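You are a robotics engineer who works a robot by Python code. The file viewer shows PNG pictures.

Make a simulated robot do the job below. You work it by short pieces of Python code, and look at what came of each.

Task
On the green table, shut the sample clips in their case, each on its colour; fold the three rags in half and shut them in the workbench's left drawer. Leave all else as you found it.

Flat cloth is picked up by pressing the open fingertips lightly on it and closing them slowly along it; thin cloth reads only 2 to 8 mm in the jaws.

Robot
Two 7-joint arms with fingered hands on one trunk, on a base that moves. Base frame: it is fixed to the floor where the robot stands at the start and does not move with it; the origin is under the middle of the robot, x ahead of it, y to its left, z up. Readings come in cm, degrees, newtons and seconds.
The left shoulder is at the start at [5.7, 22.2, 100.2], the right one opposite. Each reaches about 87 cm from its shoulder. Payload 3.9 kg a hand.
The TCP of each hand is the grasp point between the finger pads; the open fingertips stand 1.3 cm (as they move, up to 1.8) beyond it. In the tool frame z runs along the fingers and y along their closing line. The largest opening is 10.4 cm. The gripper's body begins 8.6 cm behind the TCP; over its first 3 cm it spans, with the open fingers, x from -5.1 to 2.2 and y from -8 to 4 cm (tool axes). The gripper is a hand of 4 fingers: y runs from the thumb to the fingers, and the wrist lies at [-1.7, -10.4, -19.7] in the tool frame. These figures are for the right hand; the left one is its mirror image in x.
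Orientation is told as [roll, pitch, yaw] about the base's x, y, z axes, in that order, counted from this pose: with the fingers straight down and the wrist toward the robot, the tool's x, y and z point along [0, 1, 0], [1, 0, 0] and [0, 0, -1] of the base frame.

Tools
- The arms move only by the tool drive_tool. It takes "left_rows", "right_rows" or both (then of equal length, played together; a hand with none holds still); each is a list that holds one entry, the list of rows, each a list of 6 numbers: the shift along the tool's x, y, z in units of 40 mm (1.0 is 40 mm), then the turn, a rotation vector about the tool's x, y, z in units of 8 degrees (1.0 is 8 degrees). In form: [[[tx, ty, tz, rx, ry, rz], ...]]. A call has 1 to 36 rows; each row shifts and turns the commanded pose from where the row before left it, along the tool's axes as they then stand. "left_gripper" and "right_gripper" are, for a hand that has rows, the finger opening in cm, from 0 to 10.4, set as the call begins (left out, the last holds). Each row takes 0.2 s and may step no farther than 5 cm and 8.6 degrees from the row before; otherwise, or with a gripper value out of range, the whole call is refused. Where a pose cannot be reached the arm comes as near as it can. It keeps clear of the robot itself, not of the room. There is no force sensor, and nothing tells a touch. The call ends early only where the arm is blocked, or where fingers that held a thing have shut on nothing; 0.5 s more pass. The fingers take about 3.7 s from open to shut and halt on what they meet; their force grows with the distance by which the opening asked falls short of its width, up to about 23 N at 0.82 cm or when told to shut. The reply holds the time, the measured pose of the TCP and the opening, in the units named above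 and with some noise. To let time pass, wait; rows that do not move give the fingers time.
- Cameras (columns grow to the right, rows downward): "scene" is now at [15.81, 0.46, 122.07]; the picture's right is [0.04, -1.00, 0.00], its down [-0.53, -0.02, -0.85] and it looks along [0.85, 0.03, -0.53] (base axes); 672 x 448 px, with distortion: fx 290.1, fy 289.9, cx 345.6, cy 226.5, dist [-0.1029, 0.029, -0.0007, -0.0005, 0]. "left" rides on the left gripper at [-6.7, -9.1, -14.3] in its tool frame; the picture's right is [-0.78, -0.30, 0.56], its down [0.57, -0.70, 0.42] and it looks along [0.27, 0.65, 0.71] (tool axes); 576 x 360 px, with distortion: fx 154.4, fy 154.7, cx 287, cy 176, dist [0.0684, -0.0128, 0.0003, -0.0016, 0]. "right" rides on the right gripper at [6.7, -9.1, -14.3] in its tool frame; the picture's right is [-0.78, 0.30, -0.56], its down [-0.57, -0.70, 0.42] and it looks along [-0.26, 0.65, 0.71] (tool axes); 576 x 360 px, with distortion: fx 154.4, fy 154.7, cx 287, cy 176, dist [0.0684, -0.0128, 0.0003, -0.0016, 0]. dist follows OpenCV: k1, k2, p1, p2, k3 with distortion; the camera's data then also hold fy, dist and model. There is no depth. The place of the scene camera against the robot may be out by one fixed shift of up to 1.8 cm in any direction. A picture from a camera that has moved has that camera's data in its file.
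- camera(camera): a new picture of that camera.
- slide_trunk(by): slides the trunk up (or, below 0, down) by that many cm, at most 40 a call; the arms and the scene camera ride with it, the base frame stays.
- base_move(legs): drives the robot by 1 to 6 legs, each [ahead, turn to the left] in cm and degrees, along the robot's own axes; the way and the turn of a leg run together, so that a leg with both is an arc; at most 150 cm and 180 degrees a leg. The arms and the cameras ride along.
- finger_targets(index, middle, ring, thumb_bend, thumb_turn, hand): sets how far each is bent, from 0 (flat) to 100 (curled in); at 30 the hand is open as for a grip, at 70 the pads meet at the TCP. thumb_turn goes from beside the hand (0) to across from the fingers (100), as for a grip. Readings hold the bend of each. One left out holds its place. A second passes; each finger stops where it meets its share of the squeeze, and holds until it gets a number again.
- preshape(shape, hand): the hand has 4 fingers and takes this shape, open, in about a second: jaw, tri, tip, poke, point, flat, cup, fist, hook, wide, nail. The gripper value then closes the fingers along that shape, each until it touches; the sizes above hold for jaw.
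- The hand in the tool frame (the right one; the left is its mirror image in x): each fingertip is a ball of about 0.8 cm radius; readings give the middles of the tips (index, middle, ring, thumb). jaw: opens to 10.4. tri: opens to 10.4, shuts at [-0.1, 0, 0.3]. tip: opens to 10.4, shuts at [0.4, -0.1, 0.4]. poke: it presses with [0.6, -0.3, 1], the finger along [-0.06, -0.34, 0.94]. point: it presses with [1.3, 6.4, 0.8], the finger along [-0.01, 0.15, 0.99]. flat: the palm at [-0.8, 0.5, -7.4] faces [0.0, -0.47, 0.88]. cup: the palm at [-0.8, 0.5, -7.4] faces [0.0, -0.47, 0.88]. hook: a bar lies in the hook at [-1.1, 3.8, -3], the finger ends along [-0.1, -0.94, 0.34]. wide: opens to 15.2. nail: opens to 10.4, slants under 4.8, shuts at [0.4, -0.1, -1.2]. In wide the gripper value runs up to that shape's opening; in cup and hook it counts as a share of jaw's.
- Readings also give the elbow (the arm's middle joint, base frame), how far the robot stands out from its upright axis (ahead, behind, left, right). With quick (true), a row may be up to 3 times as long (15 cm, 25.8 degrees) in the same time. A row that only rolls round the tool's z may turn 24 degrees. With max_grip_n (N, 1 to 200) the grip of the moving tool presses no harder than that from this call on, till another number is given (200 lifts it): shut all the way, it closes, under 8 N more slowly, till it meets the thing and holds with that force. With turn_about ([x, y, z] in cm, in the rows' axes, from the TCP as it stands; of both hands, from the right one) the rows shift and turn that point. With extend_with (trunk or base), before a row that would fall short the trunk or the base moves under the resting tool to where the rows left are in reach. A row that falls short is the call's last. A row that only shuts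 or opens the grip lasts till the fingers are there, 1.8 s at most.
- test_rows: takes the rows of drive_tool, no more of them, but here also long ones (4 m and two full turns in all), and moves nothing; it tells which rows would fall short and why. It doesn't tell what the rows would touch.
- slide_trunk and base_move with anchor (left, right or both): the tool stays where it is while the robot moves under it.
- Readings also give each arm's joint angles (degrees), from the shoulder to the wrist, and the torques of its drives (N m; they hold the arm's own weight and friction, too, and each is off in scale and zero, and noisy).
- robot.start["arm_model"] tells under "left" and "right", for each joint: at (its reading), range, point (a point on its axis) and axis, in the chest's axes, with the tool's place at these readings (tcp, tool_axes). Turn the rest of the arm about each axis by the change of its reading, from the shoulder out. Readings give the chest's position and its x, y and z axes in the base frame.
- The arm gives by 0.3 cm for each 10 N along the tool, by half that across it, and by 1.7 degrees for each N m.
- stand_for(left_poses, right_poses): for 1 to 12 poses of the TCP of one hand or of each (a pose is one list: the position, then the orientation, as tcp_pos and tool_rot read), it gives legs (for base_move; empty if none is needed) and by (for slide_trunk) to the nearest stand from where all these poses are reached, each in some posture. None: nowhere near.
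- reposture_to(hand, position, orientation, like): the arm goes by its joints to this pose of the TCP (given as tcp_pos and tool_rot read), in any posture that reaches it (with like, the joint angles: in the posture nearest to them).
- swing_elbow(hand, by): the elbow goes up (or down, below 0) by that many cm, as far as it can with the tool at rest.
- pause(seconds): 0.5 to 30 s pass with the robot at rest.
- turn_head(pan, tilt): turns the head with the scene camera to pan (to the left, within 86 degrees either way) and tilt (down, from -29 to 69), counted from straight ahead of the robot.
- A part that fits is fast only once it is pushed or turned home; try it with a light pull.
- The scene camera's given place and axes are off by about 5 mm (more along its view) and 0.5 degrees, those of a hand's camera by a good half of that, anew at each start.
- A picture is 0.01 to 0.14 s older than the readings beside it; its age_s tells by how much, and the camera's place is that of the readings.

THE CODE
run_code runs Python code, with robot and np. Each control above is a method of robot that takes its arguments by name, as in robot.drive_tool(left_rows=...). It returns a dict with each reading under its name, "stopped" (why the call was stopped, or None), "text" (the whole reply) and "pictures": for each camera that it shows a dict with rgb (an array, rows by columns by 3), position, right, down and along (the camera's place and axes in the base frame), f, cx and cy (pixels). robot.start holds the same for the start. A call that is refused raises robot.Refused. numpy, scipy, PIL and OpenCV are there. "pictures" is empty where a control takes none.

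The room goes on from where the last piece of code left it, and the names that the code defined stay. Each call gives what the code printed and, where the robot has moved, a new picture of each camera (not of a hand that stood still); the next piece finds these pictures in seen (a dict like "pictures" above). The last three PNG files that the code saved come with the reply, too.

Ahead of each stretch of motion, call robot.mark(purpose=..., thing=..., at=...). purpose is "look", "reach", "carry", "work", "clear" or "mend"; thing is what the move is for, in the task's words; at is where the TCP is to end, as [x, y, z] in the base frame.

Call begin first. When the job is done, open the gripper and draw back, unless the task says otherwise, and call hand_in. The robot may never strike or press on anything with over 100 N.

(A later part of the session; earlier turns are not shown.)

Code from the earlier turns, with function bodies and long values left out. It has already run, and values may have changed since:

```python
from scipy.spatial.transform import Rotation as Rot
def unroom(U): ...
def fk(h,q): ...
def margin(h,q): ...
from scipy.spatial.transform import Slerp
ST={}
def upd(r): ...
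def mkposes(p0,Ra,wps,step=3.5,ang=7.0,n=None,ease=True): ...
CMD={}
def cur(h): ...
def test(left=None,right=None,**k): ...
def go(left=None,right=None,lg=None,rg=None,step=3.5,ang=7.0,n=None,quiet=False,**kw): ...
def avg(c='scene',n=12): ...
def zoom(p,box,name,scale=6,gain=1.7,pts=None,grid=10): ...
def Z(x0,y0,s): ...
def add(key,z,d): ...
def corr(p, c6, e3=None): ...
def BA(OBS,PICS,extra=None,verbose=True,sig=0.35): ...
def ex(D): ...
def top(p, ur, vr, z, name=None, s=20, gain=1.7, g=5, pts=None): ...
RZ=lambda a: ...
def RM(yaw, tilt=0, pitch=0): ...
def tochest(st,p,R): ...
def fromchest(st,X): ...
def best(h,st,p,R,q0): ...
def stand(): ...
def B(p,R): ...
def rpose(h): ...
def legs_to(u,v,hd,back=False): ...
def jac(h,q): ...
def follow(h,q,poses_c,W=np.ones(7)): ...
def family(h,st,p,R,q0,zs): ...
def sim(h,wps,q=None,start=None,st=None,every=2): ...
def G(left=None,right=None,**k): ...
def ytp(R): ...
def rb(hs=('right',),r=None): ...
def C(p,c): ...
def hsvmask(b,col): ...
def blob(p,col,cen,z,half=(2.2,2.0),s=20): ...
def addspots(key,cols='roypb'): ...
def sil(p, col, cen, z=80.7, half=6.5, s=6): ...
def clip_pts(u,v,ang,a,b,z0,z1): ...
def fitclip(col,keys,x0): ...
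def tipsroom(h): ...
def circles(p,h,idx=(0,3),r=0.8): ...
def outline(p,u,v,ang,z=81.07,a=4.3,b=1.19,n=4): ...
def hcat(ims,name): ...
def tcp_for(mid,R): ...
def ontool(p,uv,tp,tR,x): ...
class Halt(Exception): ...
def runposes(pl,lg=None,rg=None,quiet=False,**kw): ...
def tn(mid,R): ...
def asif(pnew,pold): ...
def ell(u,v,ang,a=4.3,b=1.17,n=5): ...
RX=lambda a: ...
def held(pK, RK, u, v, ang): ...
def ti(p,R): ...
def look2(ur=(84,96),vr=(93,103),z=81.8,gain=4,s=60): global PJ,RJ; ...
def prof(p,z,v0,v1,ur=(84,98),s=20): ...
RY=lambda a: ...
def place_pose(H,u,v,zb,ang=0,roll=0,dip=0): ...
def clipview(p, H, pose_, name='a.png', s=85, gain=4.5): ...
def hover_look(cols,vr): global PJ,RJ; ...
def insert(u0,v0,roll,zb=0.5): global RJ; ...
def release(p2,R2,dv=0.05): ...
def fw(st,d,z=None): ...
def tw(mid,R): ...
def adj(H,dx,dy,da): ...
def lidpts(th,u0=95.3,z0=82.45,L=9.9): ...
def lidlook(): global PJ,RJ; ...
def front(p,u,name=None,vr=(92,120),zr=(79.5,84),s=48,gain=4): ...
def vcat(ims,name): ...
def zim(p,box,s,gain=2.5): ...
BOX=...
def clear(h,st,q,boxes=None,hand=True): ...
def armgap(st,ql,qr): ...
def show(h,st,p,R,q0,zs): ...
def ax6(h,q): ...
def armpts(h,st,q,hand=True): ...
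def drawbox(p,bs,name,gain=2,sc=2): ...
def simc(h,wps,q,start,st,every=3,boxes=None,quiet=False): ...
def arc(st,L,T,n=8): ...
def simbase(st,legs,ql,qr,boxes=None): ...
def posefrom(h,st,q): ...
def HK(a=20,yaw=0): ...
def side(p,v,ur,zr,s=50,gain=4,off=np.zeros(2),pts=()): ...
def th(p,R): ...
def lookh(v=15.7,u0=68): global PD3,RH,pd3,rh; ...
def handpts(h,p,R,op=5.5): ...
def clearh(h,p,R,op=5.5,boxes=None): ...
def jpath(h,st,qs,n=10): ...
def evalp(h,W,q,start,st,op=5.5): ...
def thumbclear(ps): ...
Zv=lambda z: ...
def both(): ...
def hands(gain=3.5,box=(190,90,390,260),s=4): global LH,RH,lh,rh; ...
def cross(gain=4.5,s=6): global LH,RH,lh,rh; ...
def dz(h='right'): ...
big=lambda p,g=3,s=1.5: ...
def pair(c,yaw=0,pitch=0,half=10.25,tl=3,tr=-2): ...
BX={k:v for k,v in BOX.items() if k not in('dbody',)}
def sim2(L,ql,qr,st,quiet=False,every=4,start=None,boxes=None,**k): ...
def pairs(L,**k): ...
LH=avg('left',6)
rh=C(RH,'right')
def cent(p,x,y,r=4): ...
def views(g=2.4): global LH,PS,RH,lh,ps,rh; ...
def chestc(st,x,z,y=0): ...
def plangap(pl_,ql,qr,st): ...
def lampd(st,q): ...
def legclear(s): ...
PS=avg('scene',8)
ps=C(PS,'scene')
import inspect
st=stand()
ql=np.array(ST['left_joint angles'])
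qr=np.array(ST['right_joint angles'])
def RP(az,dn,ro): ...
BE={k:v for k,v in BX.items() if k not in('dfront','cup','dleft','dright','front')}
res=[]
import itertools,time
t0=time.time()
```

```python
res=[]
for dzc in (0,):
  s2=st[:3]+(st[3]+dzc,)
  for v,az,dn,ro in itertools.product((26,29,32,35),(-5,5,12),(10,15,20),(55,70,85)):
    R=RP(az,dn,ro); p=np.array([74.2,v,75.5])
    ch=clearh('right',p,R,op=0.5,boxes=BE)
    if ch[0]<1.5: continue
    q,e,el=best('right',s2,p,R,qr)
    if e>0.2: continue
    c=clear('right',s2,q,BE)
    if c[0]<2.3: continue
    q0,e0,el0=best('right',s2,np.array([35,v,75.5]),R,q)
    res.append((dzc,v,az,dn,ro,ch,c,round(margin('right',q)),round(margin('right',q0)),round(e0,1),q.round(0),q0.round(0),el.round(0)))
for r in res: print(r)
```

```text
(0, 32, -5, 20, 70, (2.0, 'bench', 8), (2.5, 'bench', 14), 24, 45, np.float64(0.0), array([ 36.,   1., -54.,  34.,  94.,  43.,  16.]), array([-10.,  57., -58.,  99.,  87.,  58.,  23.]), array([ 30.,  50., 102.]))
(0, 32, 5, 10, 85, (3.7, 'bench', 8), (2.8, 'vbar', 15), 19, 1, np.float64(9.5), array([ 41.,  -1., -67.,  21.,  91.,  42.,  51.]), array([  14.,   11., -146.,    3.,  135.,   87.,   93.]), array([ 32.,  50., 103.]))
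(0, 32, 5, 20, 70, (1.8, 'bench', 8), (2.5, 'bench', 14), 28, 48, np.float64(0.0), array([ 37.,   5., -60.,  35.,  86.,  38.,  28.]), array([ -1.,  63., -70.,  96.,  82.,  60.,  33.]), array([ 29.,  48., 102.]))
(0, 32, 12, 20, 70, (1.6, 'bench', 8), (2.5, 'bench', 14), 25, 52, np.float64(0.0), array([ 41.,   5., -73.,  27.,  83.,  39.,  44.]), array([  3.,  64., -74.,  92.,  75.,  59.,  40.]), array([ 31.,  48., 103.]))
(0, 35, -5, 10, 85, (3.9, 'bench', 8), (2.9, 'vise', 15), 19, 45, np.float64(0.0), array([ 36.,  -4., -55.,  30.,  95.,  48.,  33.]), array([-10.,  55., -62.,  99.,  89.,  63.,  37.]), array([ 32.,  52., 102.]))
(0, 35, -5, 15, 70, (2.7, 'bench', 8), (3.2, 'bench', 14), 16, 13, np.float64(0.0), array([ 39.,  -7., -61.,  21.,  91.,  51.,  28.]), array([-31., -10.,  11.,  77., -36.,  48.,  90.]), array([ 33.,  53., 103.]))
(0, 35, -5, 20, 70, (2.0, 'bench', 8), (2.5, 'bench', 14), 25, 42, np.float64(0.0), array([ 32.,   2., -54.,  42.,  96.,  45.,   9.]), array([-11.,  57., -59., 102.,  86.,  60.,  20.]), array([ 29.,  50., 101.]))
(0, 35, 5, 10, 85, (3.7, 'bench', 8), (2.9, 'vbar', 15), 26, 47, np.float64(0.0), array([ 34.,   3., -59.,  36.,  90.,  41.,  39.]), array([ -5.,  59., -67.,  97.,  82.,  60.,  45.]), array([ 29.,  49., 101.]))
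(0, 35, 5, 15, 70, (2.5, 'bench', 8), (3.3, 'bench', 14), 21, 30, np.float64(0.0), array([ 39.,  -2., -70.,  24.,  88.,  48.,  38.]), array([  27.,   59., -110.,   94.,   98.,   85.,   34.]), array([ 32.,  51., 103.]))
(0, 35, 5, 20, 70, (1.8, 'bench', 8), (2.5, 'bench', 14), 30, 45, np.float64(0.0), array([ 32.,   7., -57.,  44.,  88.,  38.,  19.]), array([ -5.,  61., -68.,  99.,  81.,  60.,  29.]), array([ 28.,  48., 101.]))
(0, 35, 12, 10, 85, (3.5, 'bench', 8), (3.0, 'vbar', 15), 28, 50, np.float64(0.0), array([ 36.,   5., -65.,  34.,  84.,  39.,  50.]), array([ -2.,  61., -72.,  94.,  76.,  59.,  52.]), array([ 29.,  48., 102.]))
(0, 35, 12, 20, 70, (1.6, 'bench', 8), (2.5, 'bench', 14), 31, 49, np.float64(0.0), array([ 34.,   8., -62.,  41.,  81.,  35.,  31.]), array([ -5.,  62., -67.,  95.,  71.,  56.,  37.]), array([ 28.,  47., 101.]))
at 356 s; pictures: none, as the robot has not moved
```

```python
RPu=RP(0,15,50); VP=29.; ZP=75.3; DZ=13.
def mid(Ra,Rb,s): return Slerp([0,1],Rot.from_matrix([Ra,Rb]))(s).as_matrix()
Ra=RM(-8,-2,6)
WR=[((56,16,82),RM(-2,-2,0),2.5),((52,17,90),Ra),((44,21,93.5),mid(Ra,RPu,0.45)),((37,26,92),mid(Ra,RPu,0.85)),((34.5,VP,ZP+DZ),RPu)]
WL=[((54.5,35.8,80.5),RM(-5,5,3),2.5),((52.5,37,86),RM(-14,7,8)),((50,42,93),RM(-32,10,18)),((51,52,100),RM(-42,8,25)),((54,63,103),RM(-45,6,30))]
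cv=lambda W:[(np.array(w[0],float),w[1])+tuple(w[2:]) for w in W]
a=simc('left',cv(WL),ql,posefrom('left',st,ql),st,3,BX)
b=simc('right',cv(WR),qr,posefrom('right',st,qr),st,3,BX)
n=min(len(a[5]),len(b[5])); print('gap',[round(armgap(st,a[5][int(i*len(a[5])/n)],b[5][int(i*len(b[5])/n)]),1) for i in range(n)])
print([clearh('right',*x,op=3,boxes=BX)[0] for x in mkposes(*posefrom('right',st,qr),cv(WR))])
print([clearh('left',*x,op=4.2,boxes=BX)[0] for x in mkposes(*posefrom('left',st,ql),cv(WL))])
s2=st[:3]+(st[3]-DZ,)
print('after trunk',clear('left',s2,a[0],BX),clear('right',s2,b[0],BX),clearh('right',*posefrom('right',s2,b[0]),op=0.5,boxes=BX))
c=simc('right',[(np.array([74.3,VP,ZP]),RPu)],b[0],posefrom('right',s2,b[0]),s2,2,BE)
print('gap',[round(armgap(s2,a[0],x),1) for x in c[5]], clearh('right',np.array([74.3,VP,ZP]),RPu,op=0.5,boxes=BE))
```

```text
[54. 36. 80.] [ 60.   1. -92.  69.  27. -91. 133.] e0.0 m24 elb [ 58.  70. 109.] wr [43. 40. 99.] (3.0, 'vbar', 14)
[52. 39. 88.] [ 64.  12. -95.  96.  18. -99. 132.] e0.0 m16 elb [ 63.  72. 112.] wr [ 40.  47. 105.] (6.3, 'vbar', 14)
[50. 44. 95.] [  68.   25. -100.  121.    7. -104.  130.] e0.0 m11 elb [ 68.  76. 115.] wr [ 39.  57. 109.] (9.4, 'vbar', 14)
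[ 51.  52. 100.] [  71.   38. -107.  141.   -2. -108.  128.] e0.0 m3 elb [ 72.  80. 119.] wr [ 40.  67. 113.] (12.1, 'vbar', 14)
[ 53.  60. 102.] [-25.  18. -63. 141. -63. -66.  56.] e2.4 m3 elb [ 40. 104.  99.] wr [ 41.  73. 113.] (12.0, 'sh1', 4)
[ 54.  63. 103.] [-25.  18. -64. 141. -66. -67.  56.] e4.8 m3 elb [ 40. 104.  99.] wr [ 40.  73. 113.] (12.0, 'sh1', 4)
rows 16 worst (0.6, 'vbar', 14, 0) margin 3
[56. 16. 82.] [ 51.  53. -66.  70.  94. -36. -24.] e0.0 m68 elb [ 18.  31. 115.] wr [ 45.  14. 102.] (10.0, 'bench', 14)
[52. 17. 90.] [ 48.  73. -66.  96.  85. -27.  -3.] e0.0 m48 elb [  9.  30. 121.] wr [ 39.  16. 108.] (13.6, 'dfront', 14)
[48. 19. 92.] [ 35.  85. -61. 108.  94.  -7.  -2.] e0.0 m36 elb [  3.  32. 123.] wr [ 31.  19. 106.] (12.6, 'dfront', 14)
[44. 21. 94.] [ -6.  77. -15. 113. 121.  -9. -31.] e0.0 m31 elb [ -4.  38. 117.] wr [ 24.  22. 103.] (12.9, 'dfront', 14)
[40. 24. 93.] [-26.  46.   8. 115. 127. -21. -48.] e0.0 m29 elb [ -7.  50. 106.] wr [18. 27. 97.] (12.0, 'dfront', 14)
[36. 28. 90.] [-33.  20.  17. 110. 136. -37. -63.] e0.0 m28 elb [ -3.  62. 101.] wr [14. 33. 89.] (11.9, 'dfront', 14)
[34. 29. 88.] [-33.  12.  19. 106. 139. -43. -68.] e0.0 m25 elb [ -1.  65. 100.] wr [13. 36. 86.] (11.8, 'dfront', 14)
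rows 19 worst (8.1, 'bench', 14, 0) margin 25
gap [3.6, 4.1, 4.7, 5.8, 6.8, 9.4, 11.0, 13.7, 15.8, 15.8, 16.1, 16.8, 18.0, 17.8, 18.9, 18.7]
[6.2, 7.0, 7.8, 8.7, 8.9, 9.3, 8.7, 8.2, 8.0, 8.0, 8.2, 8.5, 8.1, 7.7, 7.5, 7.5, 7.6, 6.7, 6.2]
[0.7, 0.7, 1.7, 1.6, 1.9, 2.7, 3.5, 4.5, 5.0, 4.8, 5.2, 6.0, 6.3, 7.6, 9.3, 10.8]
after trunk (10.1, 'vbar', 14) (10.2, 'cup', 14) (4.0, 'dfront', 0)
[41. 29. 75.] [-28.  11.  13. 106. 136. -36. -69.] e0.0 m28 elb [ 2. 63. 85.] wr [20. 36. 73.] (28.0, 'vbar', 14)
[48. 29. 75.] [-21.   9.   7. 103. 132. -30. -71.] e0.0 m32 elb [ 5. 61. 84.] wr [27. 36. 73.] (22.4, 'vbar', 14)
[54. 29. 75.] [-13.   6.   4.  98. 130. -25. -73.] e0.0 m29 elb [ 9. 59. 83.] wr [33. 36. 73.] (17.3, 'vbar', 14)
[61. 29. 75.] [ -4.   2.   3.  90. 128. -22. -76.] e0.0 m25 elb [14. 58. 83.] wr [40. 36. 73.] (13.2, 'vbar', 14)
[68. 29. 75.] [  6.  -4.   5.  79. 126. -23. -81.] e0.0 m19 elb [20. 56. 83.] wr [47. 36. 73.] (8.1, 'bench', 14)
[74. 29. 75.] [ 19. -10.  14.  63. 126. -26. -90.] e0.0 m13 elb [27. 55. 86.] wr [53. 36. 73.] (3.5, 'bench', 14)
rows 12 worst (3.5, 'bench', 14, 11) margin 13
gap [18.7, 18.7, 18.6, 18.6, 18.1, 17.6, 16.6, 15.6, 14.4, 13.0, 10.8, 8.6] (2.2, 'bench', 8)
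at 356 s; pictures: none, as the robot has not moved
```

```python
RPu=RP(0,14,55); VP=29.; ZP=75.3; DZ=11.
Ra=RM(-6,-2,6)
WR=[((56,16,82),RM(-2,-2,0),2.5),((52,17,89),Ra),((44,20,91.5),mid(Ra,RPu,0.45)),((37,25,90),mid(Ra,RPu,0.85)),((34.8,VP,ZP+DZ),RPu)]
WL=[((54.5,35.8,80.5),RM(-5,5,3),2.5),((52.5,37,86),RM(-14,7,8)),((51,39,94),RM(-28,10,18)),((52,42,106),RM(-38,8,36))]
a=simc('left',cv(WL),ql,posefrom('left',st,ql),st,3,BX)
b=simc('right',cv(WR),qr,posefrom('right',st,qr),st,3,BX)
n=min(len(a[5]),len(b[5])); print('gap',[round(armgap(st,a[5][int(i*len(a[5])/n)],b[5][int(i*len(b[5])/n)]),1) for i in range(n)])
print([clearh('right',*x,op=3,boxes=BX)[0] for x in mkposes(*posefrom('right',st,qr),cv(WR))])
s2=st[:3]+(st[3]-DZ,)
print('after trunk',clear('left',s2,a[0],BX),clearh('left',*posefrom('left',s2,a[0]),op=4.2,boxes=BX),clear('right',s2,b[0],BX),clearh('right',*posefrom('right',s2,b[0]),op=0.5,boxes=BX))
c=simc('right',[(np.array([74.3,VP,ZP]),RPu)],b[0],posefrom('right',s2,b[0]),s2,2,BE)
print('gap',[round(armgap(s2,a[0],x),1) for x in c[5]], clearh('right',np.array([74.3,VP,ZP]),RPu,op=0.5,boxes=BE))
print(test(left=[B(*w[:2])+tuple(w[2:]) for w in WL],right=[B(*w[:2])+tuple(w[2:]) for w in WR]))
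```

```text
[54. 36. 80.] [ 60.   1. -92.  69.  27. -91. 133.] e0.0 m24 elb [ 58.  70. 109.] wr [43. 40. 99.] (3.0, 'vbar', 14)
[52. 38. 89.] [ 65.  11. -94.  94.  19. -99. 131.] e0.0 m16 elb [ 63.  72. 112.] wr [ 40.  46. 105.] (6.0, 'vbar', 14)
[51. 40. 97.] [  71.   19.  -96.  111.   11. -105.  129.] e0.0 m10 elb [ 66.  73. 116.] wr [ 39.  52. 111.] (10.2, 'vbar', 14)
[ 52.  42. 106.] [  79.   25.  -97.  124.    4. -112.  124.] e0.0 m3 elb [ 68.  73. 121.] wr [ 38.  57. 115.] (16.0, 'vise', 14)
rows 12 worst (0.6, 'vbar', 14, 0) margin 3
[56. 16. 82.] [ 51.  53. -66.  70.  94. -36. -24.] e0.0 m68 elb [ 18.  31. 115.] wr [ 45.  14. 102.] (10.0, 'bench', 14)
[52. 17. 89.] [ 47.  71. -65.  94.  89. -28.  -9.] e0.0 m50 elb [ 10.  30. 120.] wr [ 39.  16. 107.] (12.7, 'dfront', 14)
[48. 18. 90.] [ 32.  81. -55. 104. 107. -12. -17.] e0.0 m40 elb [  3.  32. 121.] wr [ 31.  18. 105.] (11.0, 'dfront', 14)
[44. 20. 92.] [ -3.  74. -17. 106. 132. -13. -43.] e0.0 m32 elb [ -3.  38. 116.] wr [ 24.  21. 101.] (10.8, 'dfront', 14)
[40. 23. 91.] [-23.  49.   5. 108. 139. -21. -57.] e0.0 m25 elb [ -6.  48. 107.] wr [18. 26. 95.] (10.2, 'dfront', 14)
[36. 27. 88.] [-31.  24.  13. 105. 146. -35. -68.] e0.0 m18 elb [ -4.  60. 101.] wr [15. 33. 87.] (10.7, 'dfront', 14)
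[35. 29. 86.] [-33.  16.  15. 102. 148. -40. -72.] e0.0 m16 elb [ -2.  63. 100.] wr [14. 37. 84.] (10.8, 'dfront', 14)
rows 19 worst (8.1, 'bench', 14, 0) margin 16
gap [3.6, 4.1, 4.4, 5.3, 5.8, 7.0, 8.6, 10.8, 12.7, 15.3, 14.3, 13.6]
[6.2, 7.0, 7.8, 8.5, 8.7, 8.6, 7.8, 7.2, 6.7, 6.4, 6.4, 6.5, 6.2, 5.8, 5.6, 5.7, 6.0, 5.2, 5.0]
after trunk (8.8, 'vbar', 14) (3.4, 'vbar', 1) (10.0, 'cup', 14) (3.8, 'dfront', 0)
[41. 29. 75.] [-27.  15.   9. 101. 145. -34. -73.] e0.0 m19 elb [ 1. 62. 88.] wr [21. 37. 73.] (27.8, 'vbar', 14)
[48. 29. 75.] [-20.  12.   5.  98. 142. -28. -75.] e0.0 m22 elb [ 5. 60. 86.] wr [27. 37. 73.] (22.2, 'vbar', 14)
[55. 29. 75.] [-12.   8.   2.  93. 140. -24. -78.] e0.0 m24 elb [ 9. 58. 85.] wr [34. 37. 73.] (17.2, 'vbar', 14)
[61. 29. 75.] [ -3.   3.   2.  85. 138. -22. -81.] e0.0 m26 elb [14. 57. 85.] wr [40. 37. 73.] (13.2, 'vbar', 14)
[68. 29. 75.] [  8.  -3.   5.  74. 136. -23. -87.] e0.0 m20 elb [20. 56. 85.] wr [47. 37. 73.] (8.2, 'bench', 14)
[74. 29. 75.] [ 21. -10.  15.  57. 134. -27. -95.] e0.0 m13 elb [27. 54. 88.] wr [53. 37. 73.] (3.6, 'bench', 14)
rows 12 worst (3.6, 'bench', 14, 11) margin 13
gap [13.6, 13.5, 13.4, 13.3, 13.2, 13.1, 12.9, 12.8, 11.8, 10.0, 8.1, 5.5] (2.5, 'bench', 8)
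19 rows: every row is in reach
left fingertips at the last pose, as now bent (base frame): [[39.9, 53.7, 107.5], [40.5, 55.6, 107.3], [41.1, 57.6, 107.3], [35.5, 55.8, 104.1]]
right fingertips at the last pose, as now bent (base frame): [[26.4, 36.4, 88.6], [26.3, 35.1, 87.0], [26.0, 33.8, 85.4], [24.1, 40.2, 84.6]]
None
at 356 s; pictures: scene
```

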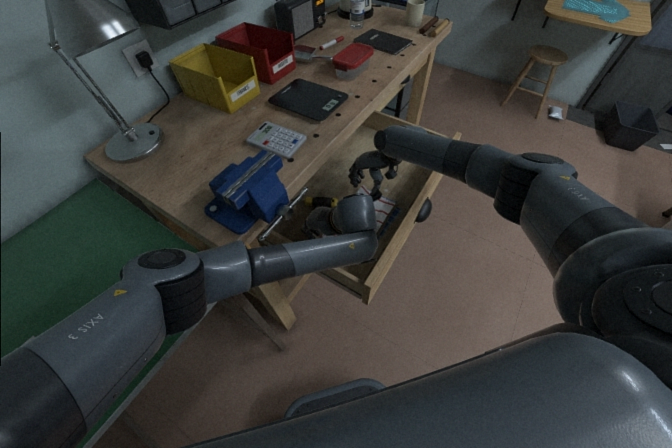

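```python
robot.mark(purpose="clear",thing="striped rag",at=unroom(np.array([52,17,89.])).tolist())
r=G(left=WL[:2],right=WR[:2])
views(2.0); hcat([big(PS,1.6)],'a.png')
print(ST['left_joint angles'],ST['right_joint angles'],ST['left_elbow'],ST['right_elbow'])
```

```text
left t 357.2 stop None [52.52 37.07 86.11] [-14.3   7.1   8.1] grip 4.21 q [64.0, 8.0, -94.0, 87.0, 24.0, -97.0, 133.0] elb [ 62.  71. 112.] chest z 124.53
   tips [[-0.96, 2.91, 0.36], [1.18, 2.86, 0.24], [3.19, 2.98, -0.02], [-0.02, -2.97, 0.24]] tq [13.31, -2.36, 7.34, 3.65, -1.41, -0.37, 0.1]
right t 357.2 stop None [51.92 17.09 89.06] [-5.9 -1.8  6. ] grip 4.16 q [47.0, 72.0, -66.0, 94.0, 89.0, -28.0, -9.0] elb [ 10.  30. 120.] chest z 124.53
   tips [[0.95, 2.96, 0.41], [-1.07, 2.88, 0.42], [-3.23, 2.91, 0.06], [0.04, -2.92, 0.28]] tq [12.31, 12.23, 10.9, -0.33, -0.85, 0.63, -0.2]
[64.4, 8.1, -93.7, 87.4, 23.5, -96.8, 132.9] [47.4, 71.9, -65.8, 94.4, 88.6, -27.6, -8.9] [38.7, 85.7, 111.7] [0.58, 31.8, 120.28]
at 357 s; pictures: scene, right, left, b.png, a.png
```

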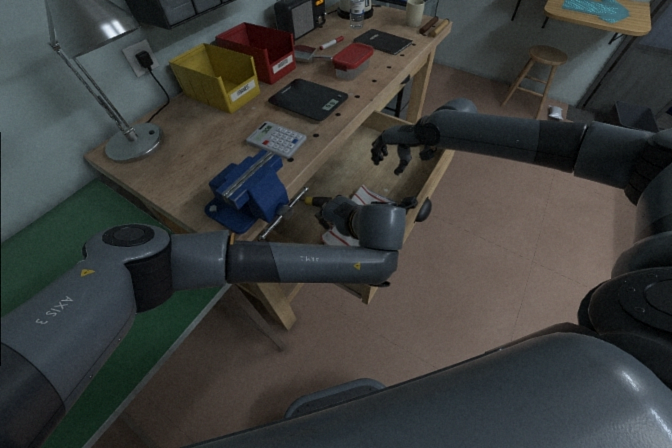

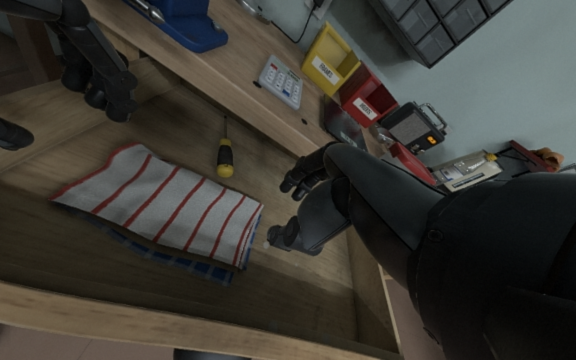

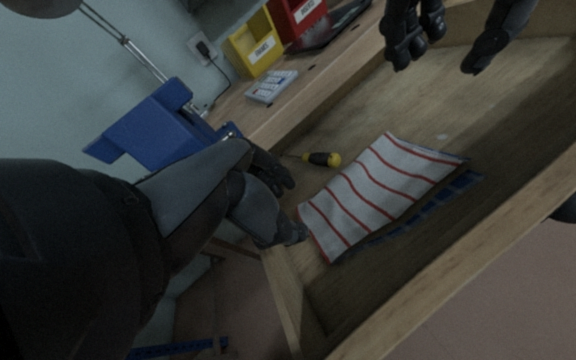

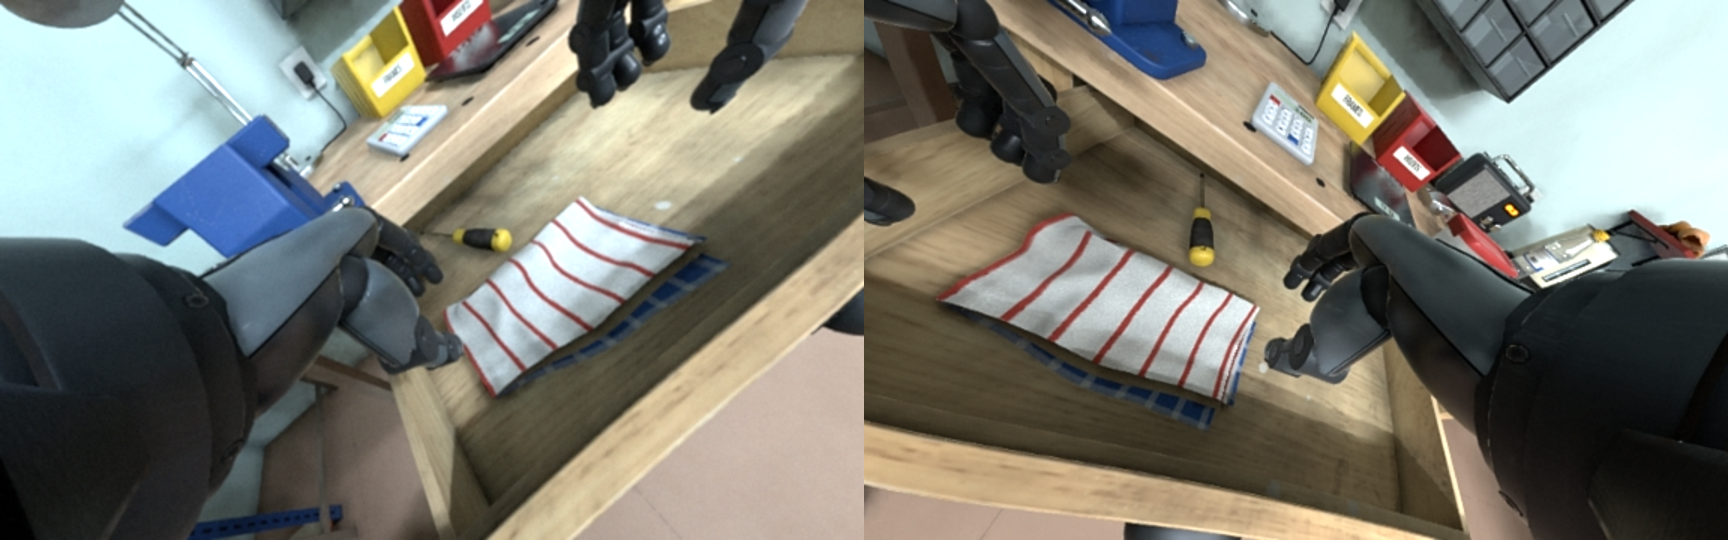

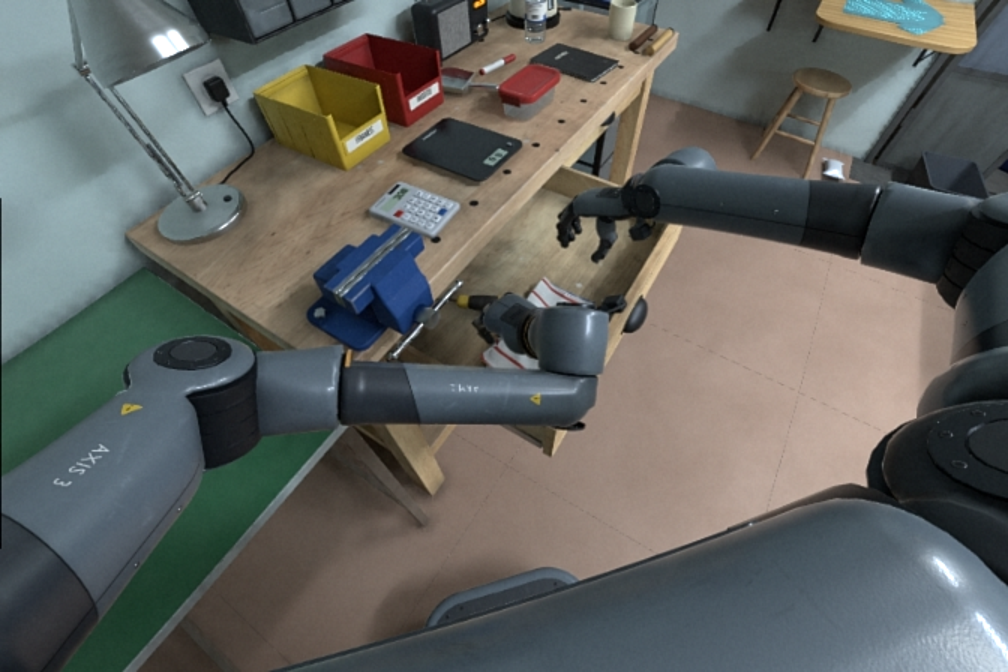

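```python
top(rh,(38,76),(5,48),75.3,name='t.png',s=20,gain=2.0)
st=stand(); ql=np.array(ST['left_joint angles']); qr=np.array(ST['right_joint angles']); s2=st[:3]+(st[3]-DZ,)
for WL2 in ([((50,38,94),RM(-34,10,17)),((48,40,107),RM(-60,8,32))],[((50,38,94),RM(-34,5,17)),((48,41,107),RM(-60,-8,30))],[((50,38,94),RM(-34,15,17)),((48,41,107),RM(-55,22,25))]):
    a=simc('left',cv(WL2),ql,posefrom('left',st,ql),st,4,BX)
    b=simc('right',cv(WR[2:]),qr,posefrom('right',st,qr),st,3,BX,quiet=True)
    n=min(len(a[5]),len(b[5])); print('gap',[round(armgap(st,a[5][int(i*len(a[5])/n)],b[5][int(i*len(b[5])/n)]),1) for i in range(n)])
    print('after trunk',clear('left',s2,a[0],BX),clearh('left',*posefrom('left',s2,a[0]),op=4.2,boxes=BX))
    c=simc('right',[(np.array([74.3,VP,ZP]),RPu)],b[0],posefrom('right',s2,b[0]),s2,2,BE,quiet=True)
    print('gap',[round(armgap(s2,a[0],x),1) for x in c[5]])
```

```text
[50. 38. 97.] [ 74.  21. -97. 114.  11. -95. 125.] e0.0 m20 elb [ 67.  73. 118.] wr [ 40.  53. 111.] (11.0, 'vbar', 14)
[ 48.  40. 107.] [ 83.  34. -97. 129.   3. -88. 117.] e0.0 m15 elb [ 70.  76. 124.] wr [ 41.  58. 118.] (18.0, 'vbar', 14)
rows 7 worst (6.2, 'vbar', 14, 0) margin 15
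gap [7.6, 9.3, 11.0, 13.6, 15.9, 15.6, 15.7]
after trunk (10.7, 'vbar', 14) (7.2, 'vbar', 1)
gap [15.7, 15.6, 15.5, 15.4, 15.3, 15.2, 15.1, 14.9, 13.8, 12.1, 10.2, 7.9]
[50. 39. 97.] [ 75.  18. -97. 111.  16. -99. 121.] e0.0 m16 elb [ 66.  71. 118.] wr [ 38.  51. 111.] (11.2, 'vbar', 14)
[ 48.  41. 107.] [ 88.  29. -97. 129.  12. -96. 105.] e0.0 m15 elb [ 69.  73. 126.] wr [ 39.  57. 119.] (19.4, 'vbar', 14)
rows 8 worst (6.3, 'vbar', 14, 0) margin 15
gap [7.3, 8.7, 10.0, 11.9, 13.9, 14.0, 13.3, 13.0]
after trunk (12.4, 'vbar', 14) (7.7, 'vbar', 1)
gap [13.0, 12.9, 12.8, 12.7, 12.6, 12.5, 12.4, 12.2, 12.1, 10.3, 8.4, 5.9]
[50. 38. 94.] [ 70.  20. -97. 109.  11. -93. 132.] e0.0 m22 elb [ 66.  73. 115.] wr [ 40.  52. 109.] (8.6, 'vbar', 14)
[ 48.  41. 107.] [ 76.  38. -92. 133.   4. -83. 125.] e0.0 m11 elb [ 72.  79. 122.] wr [ 43.  59. 119.] (16.7, 'vise', 14)
rows 8 worst (5.9, 'vbar', 14, 0) margin 11
gap [7.3, 8.6, 10.1, 11.9, 15.2, 17.2, 17.1, 16.8]
after trunk (9.3, 'vbar', 14) (6.4, 'vbar', 4)
gap [16.8, 16.7, 16.6, 16.5, 16.3, 16.2, 16.1, 15.9, 15.8, 14.6, 12.7, 10.5]
at 357 s; pictures: t.png
```

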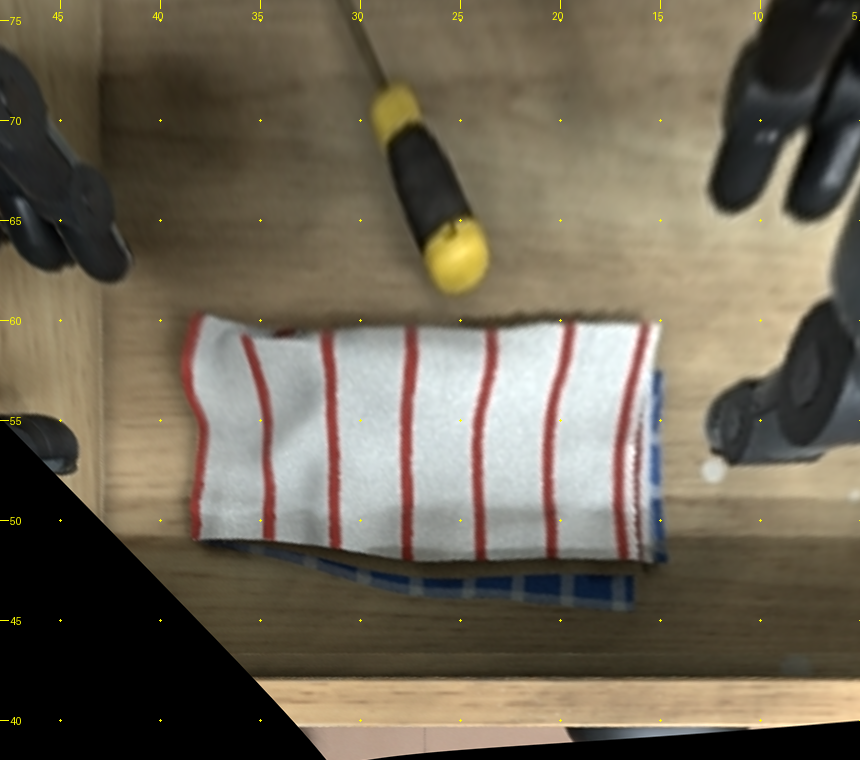

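```python
WL2=[((50,38,94),RM(-34,10,17)),((48,40,107),RM(-60,8,32))]
robot.mark(purpose="reach",thing="workbench's left drawer",at=unroom(np.array([34.8,VP,ZP])).tolist())
r=G(left=WL2,right=WR[2:],rg=1.3)
st=stand(); ql=np.array(ST['left_joint angles']); qr=np.array(ST['right_joint angles']); s2=st[:3]+(st[3]-DZ,)
print(st,'after trunk',clear('left',s2,ql,BX),clear('right',s2,qr,BX),clearh('right',*posefrom('right',s2,qr),op=1.3,boxes=BX))
print(tipsroom('right'))
c=simc('right',[(np.array([74.3,VP,ZP]),RPu)],qr,posefrom('right',s2,qr),s2,2,BE)
print('gap',[round(armgap(s2,ql,x),1) for x in c[5]])
```

```text
left t 360.9 stop None [ 48.09  40.16 107.01] [-60.2   7.9  32. ] grip 4.21 q [82.0, 34.0, -97.0, 130.0, 2.0, -88.0, 117.0] elb [ 71.  76. 124.] chest z 124.6
   tips [[-0.96, 2.91, 0.36], [1.18, 2.86, 0.24], [3.19, 2.98, -0.02], [-0.02, -2.97, 0.24]] tq [12.26, 1.67, 7.73, 2.82, -1.47, -0.27, 0.17]
right t 360.9 stop None [34.76 29.11 86.37] [-19.1 -52.6  66.6] grip 1.19 q [-33.0, 12.0, 17.0, 103.0, 141.0, -42.0, -67.0] elb [ -0.  65. 100.] chest z 124.6
   tips [[0.82, 1.36, 0.43], [-1.11, 1.38, 0.41], [-3.03, 1.5, 0.1], [-0.01, -1.57, 0.38]] tq [-0.21, 6.97, 3.72, 5.49, 0.97, -0.83, -0.2]
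(np.float64(24.107632796684907), np.float64(80.42452387760962), np.float64(-42.49121186039561), np.float64(124.6)) after trunk (10.7, 'vbar', 14) (10.1, 'cup', 14) (3.7, 'dfront', 0)
[[35.53 28.47 87.68]
 [35.13 27.34 86.16]
 [34.46 26.14 84.78]
 [34.91 30.39 85.39]]
[41. 29. 75.] [-27.  10.  12. 103. 138. -35. -69.] e0.0 m26 elb [ 2. 63. 87.] wr [21. 37. 73.] (27.8, 'vbar', 14)
[48. 29. 75.] [-20.   8.   7. 100. 135. -29. -70.] e0.0 m29 elb [ 6. 61. 86.] wr [27. 37. 73.] (22.2, 'vbar', 14)
[55. 29. 75.] [-12.   5.   4.  94. 132. -25. -73.] e0.0 m28 elb [10. 60. 85.] wr [34. 37. 73.] (17.1, 'vbar', 14)
[61. 29. 75.] [ -3.  -0.   4.  86. 130. -23. -76.] e0.0 m23 elb [15. 58. 85.] wr [40. 37. 73.] (13.2, 'vbar', 14)
[68. 29. 75.] [  7.  -6.   8.  75. 129. -24. -82.] e0.0 m17 elb [21. 57. 85.] wr [47. 37. 73.] (8.2, 'bench', 14)
[74. 29. 75.] [ 21. -12.  18.  58. 128. -28. -92.] e0.0 m11 elb [27. 55. 88.] wr [53. 37. 73.] (3.6, 'bench', 14)
rows 12 worst (3.6, 'bench', 14, 11) margin 11
gap [15.7, 15.6, 15.5, 15.4, 15.3, 15.2, 15.1, 14.9, 13.5, 11.8, 9.9, 7.6]
at 361 s; pictures: scene, right, left
```

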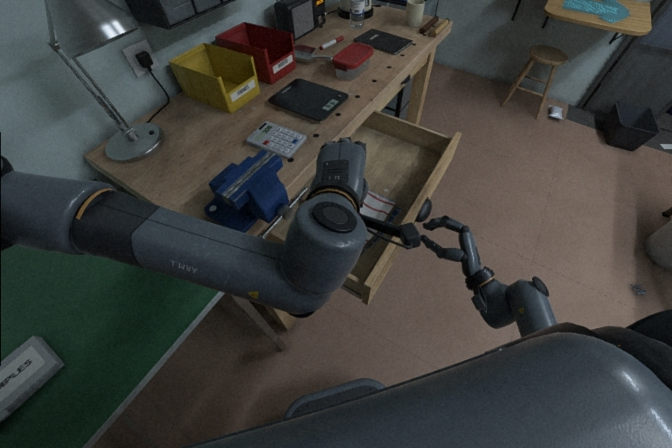

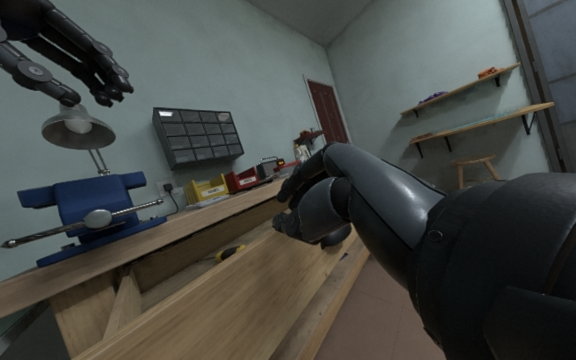

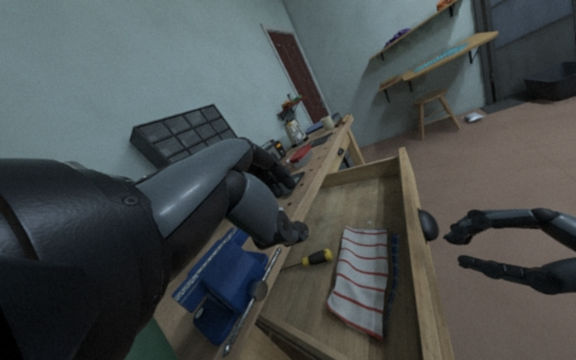

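```python
r=upd(robot.slide_trunk(by=-DZ)); CMD.clear(); print(r['stopped'],stand(),rpose('right')[0])
if not r['stopped']:
    robot.mark(purpose="work",thing="workbench's left drawer",at=unroom(np.array([74.,VP,ZP])).tolist())
    r=G(right=[((37.6,VP,ZP),RPu,1.5),((39.6,VP,ZP),RPu,0.7),((42,VP,ZP),RPu,1.2),((67,VP,ZP),RPu,1.8),((70,VP,ZP),RPu,1.0),((71,VP,ZP),RPu,0.5)])
    print(tipsroom('right'), dz('right'))
    views(2.0)
```

```text
None (np.float64(24.116253612280396), np.float64(80.45325855245498), np.float64(-42.498863821586255), np.float64(113.57)) [34.74 29.14 75.47]
right t 368.4 stop None [70.44 29.09 75.27] [-18.6 -52.9  67.1] grip 1.3 q [13.0, -2.0, 4.0, 64.0, 149.0, -24.0, -98.0] elb [22. 54. 86.] chest z 113.58
   tips [[0.82, 1.36, 0.43], [-1.11, 1.38, 0.41], [-3.03, 1.5, 0.1], [-0.01, -1.57, 0.38]] tq [13.5, -2.78, -1.07, 7.08, 0.78, -0.3, -0.33]
[[71.2  28.44 76.58]
 [70.81 27.32 75.06]
 [70.15 26.12 73.67]
 [70.6  30.37 74.3 ]] [-0.56  0.09 -0.03]
at 368 s; pictures: scene, right, left, b.png
```

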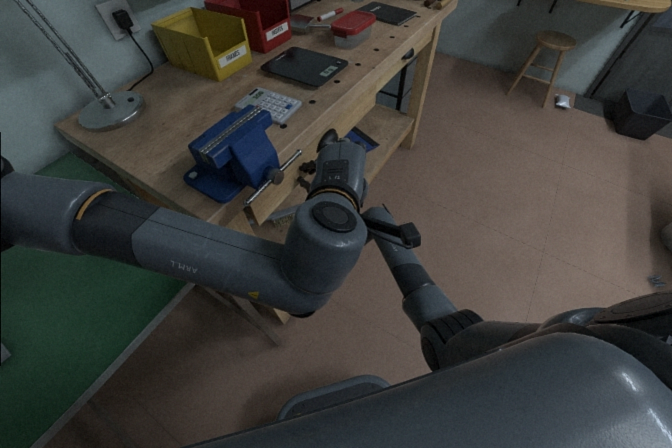

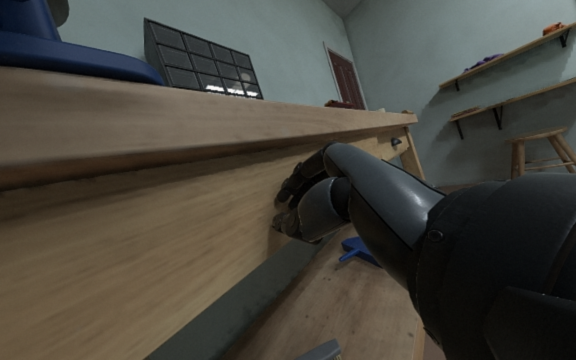

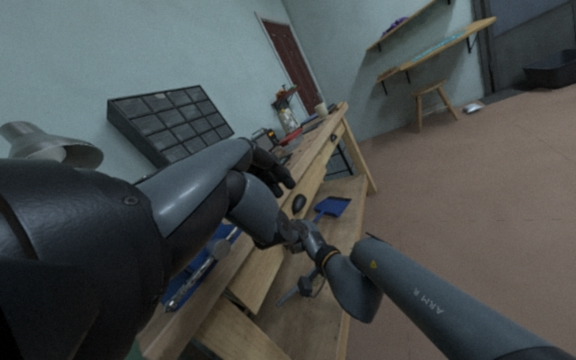

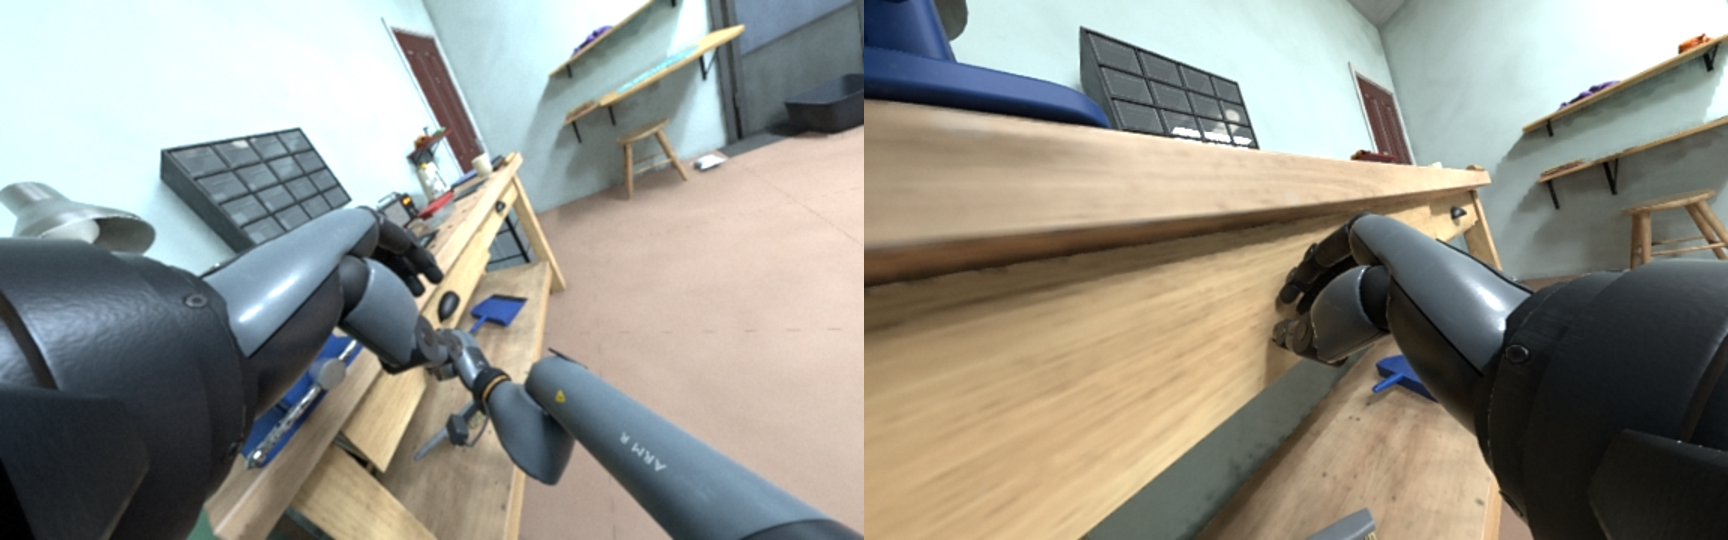

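```python
r=G(right=[((73.6,VP,ZP),RPu,0.6),((74.9,VP,ZP),RPu,0.33)])
print(tipsroom('right'), dz('right'))
views(2.0)
```

```text
right t 370.8 stop None [73.68 28.5  75.54] [-18.4 -53.   68.4] grip 1.27 q [22.0, -2.0, 5.0, 51.0, 158.0, -28.0, -108.0] elb [26. 51. 88.] chest z 113.55
   tips [[0.82, 1.36, 0.43], [-1.11, 1.38, 0.41], [-3.03, 1.5, 0.1], [-0.01, -1.57, 0.38]] tq [15.28, -12.68, -7.19, 4.71, -1.08, 0.14, -0.66]
[[74.41 27.85 76.86]
 [74.03 26.73 75.33]
 [73.37 25.54 73.94]
 [73.86 29.78 74.57]] [-1.22 -0.5   0.24]
at 371 s; pictures: scene, right, b.png
```

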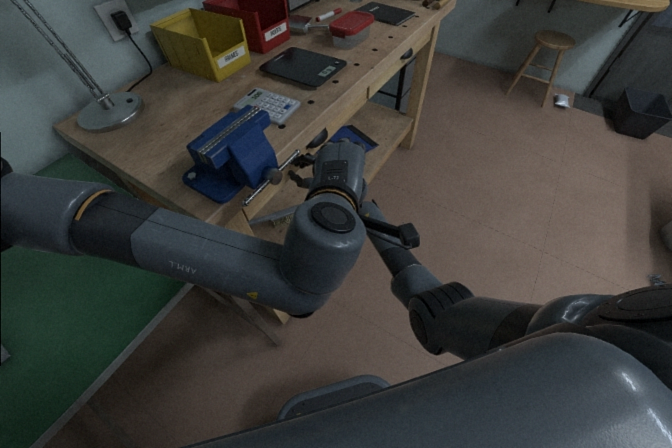

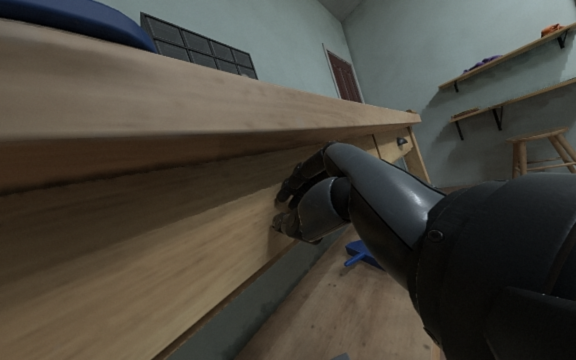

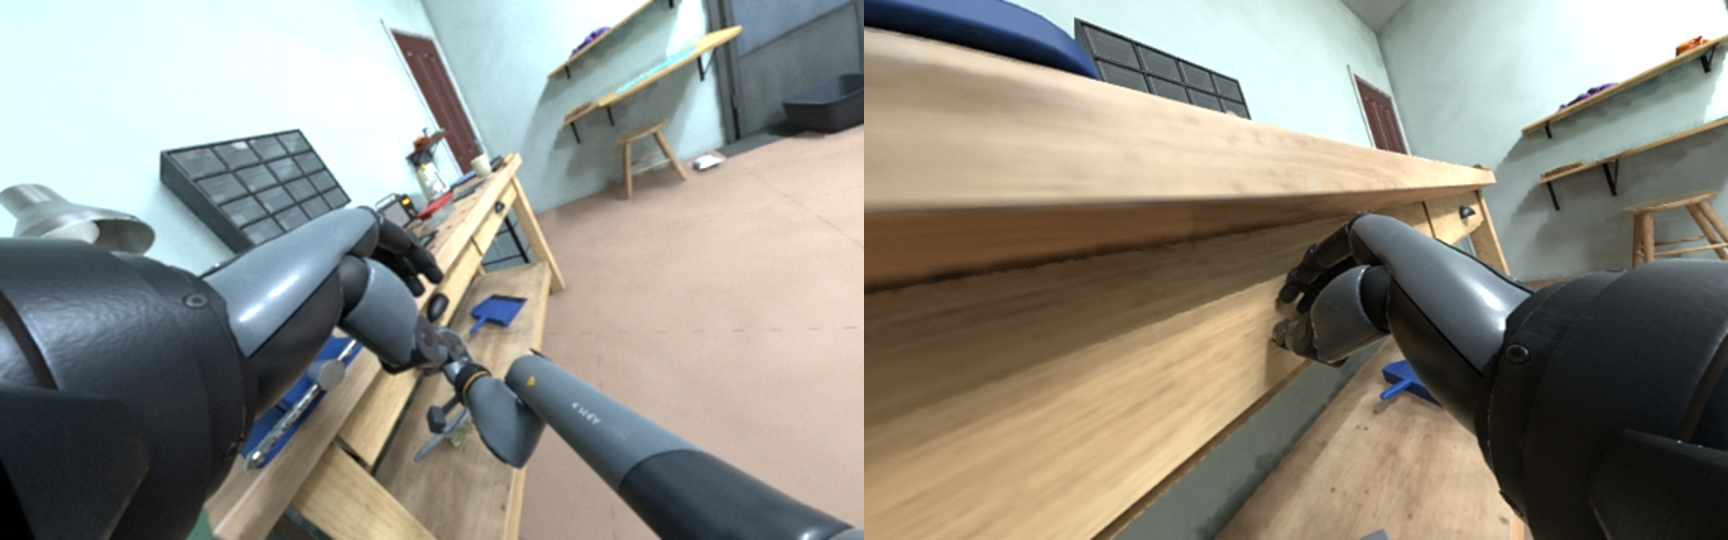

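```python
robot.mark(purpose="clear",thing="workbench's left drawer",at=unroom(np.array([52.,VP,ZP+1])).tolist())
r=G(right=[((71,VP,ZP),RPu,2.0),((52,VP,ZP+1),RPu,2.5)],rg=6.5)
views(2.0); hcat([big(PS,1.6)],'a.png')
front(rh,75.4,vr=(-40,56),zr=(62,90),s=14,gain=2.0)
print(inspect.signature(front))
```

```text
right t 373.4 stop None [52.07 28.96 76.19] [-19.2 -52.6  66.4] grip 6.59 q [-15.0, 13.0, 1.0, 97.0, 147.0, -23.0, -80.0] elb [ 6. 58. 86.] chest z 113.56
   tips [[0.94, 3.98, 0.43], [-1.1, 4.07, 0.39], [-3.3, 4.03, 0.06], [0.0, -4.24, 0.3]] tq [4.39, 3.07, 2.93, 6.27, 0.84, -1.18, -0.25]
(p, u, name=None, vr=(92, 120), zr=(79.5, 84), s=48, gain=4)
at 373 s; pictures: scene, right, left, b.png, a.png
```

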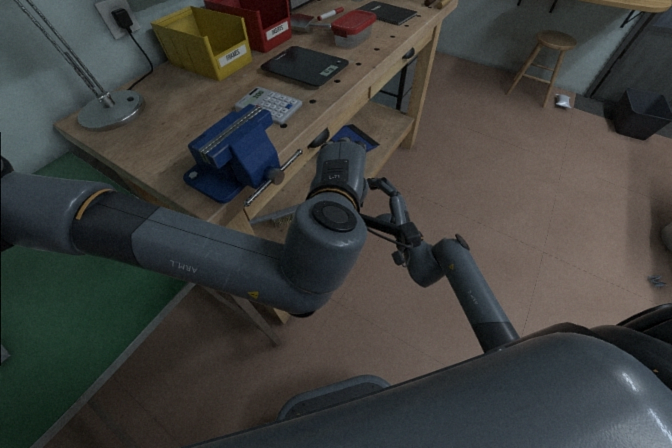

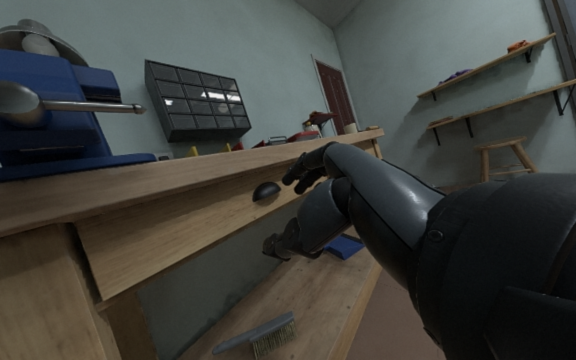

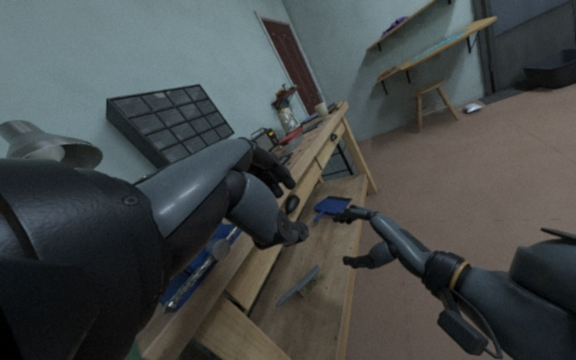

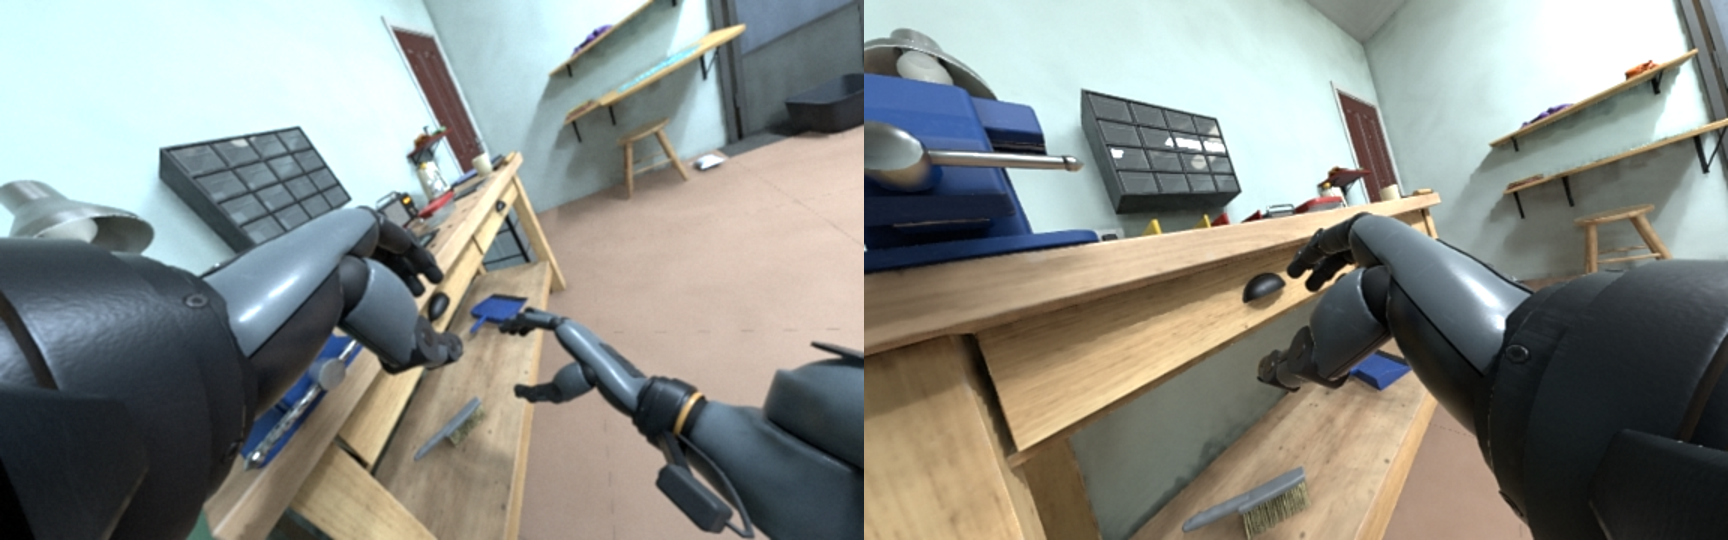

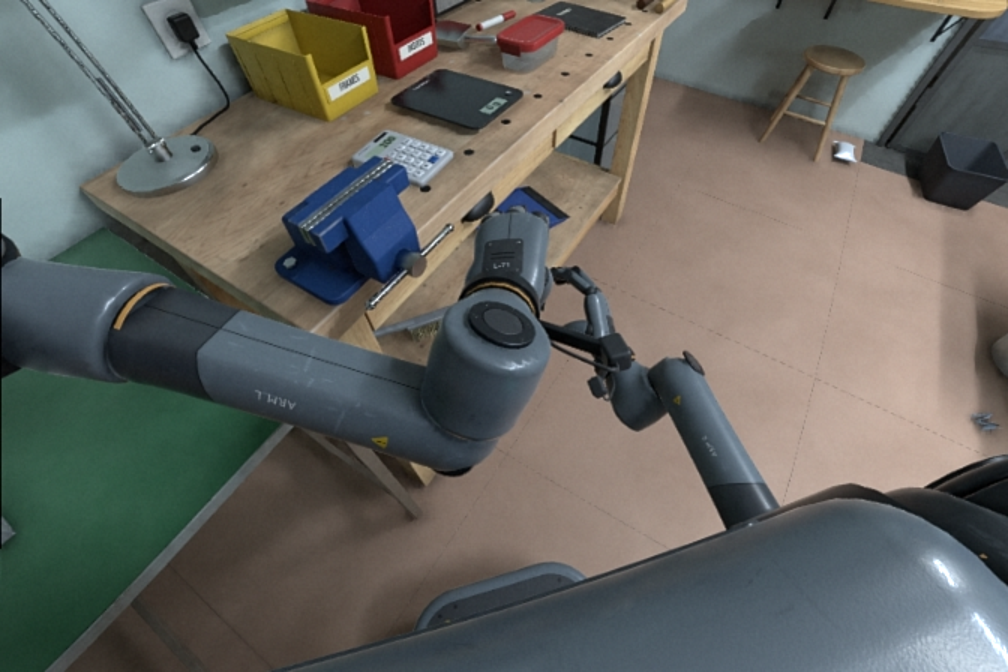

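```python
zoom(PS,(300,30,440,160),'z1.png',scale=7,gain=2.2,grid=1000)
zoom(LH,(270,100,370,230),'z2.png',scale=7,gain=2.0,grid=1000)
front(ps,75.4,name='z3.png',vr=(-85,56),zr=(62,90),s=10,gain=2.2)
```

```text
at 373 s; pictures: z1.png, z2.png
```

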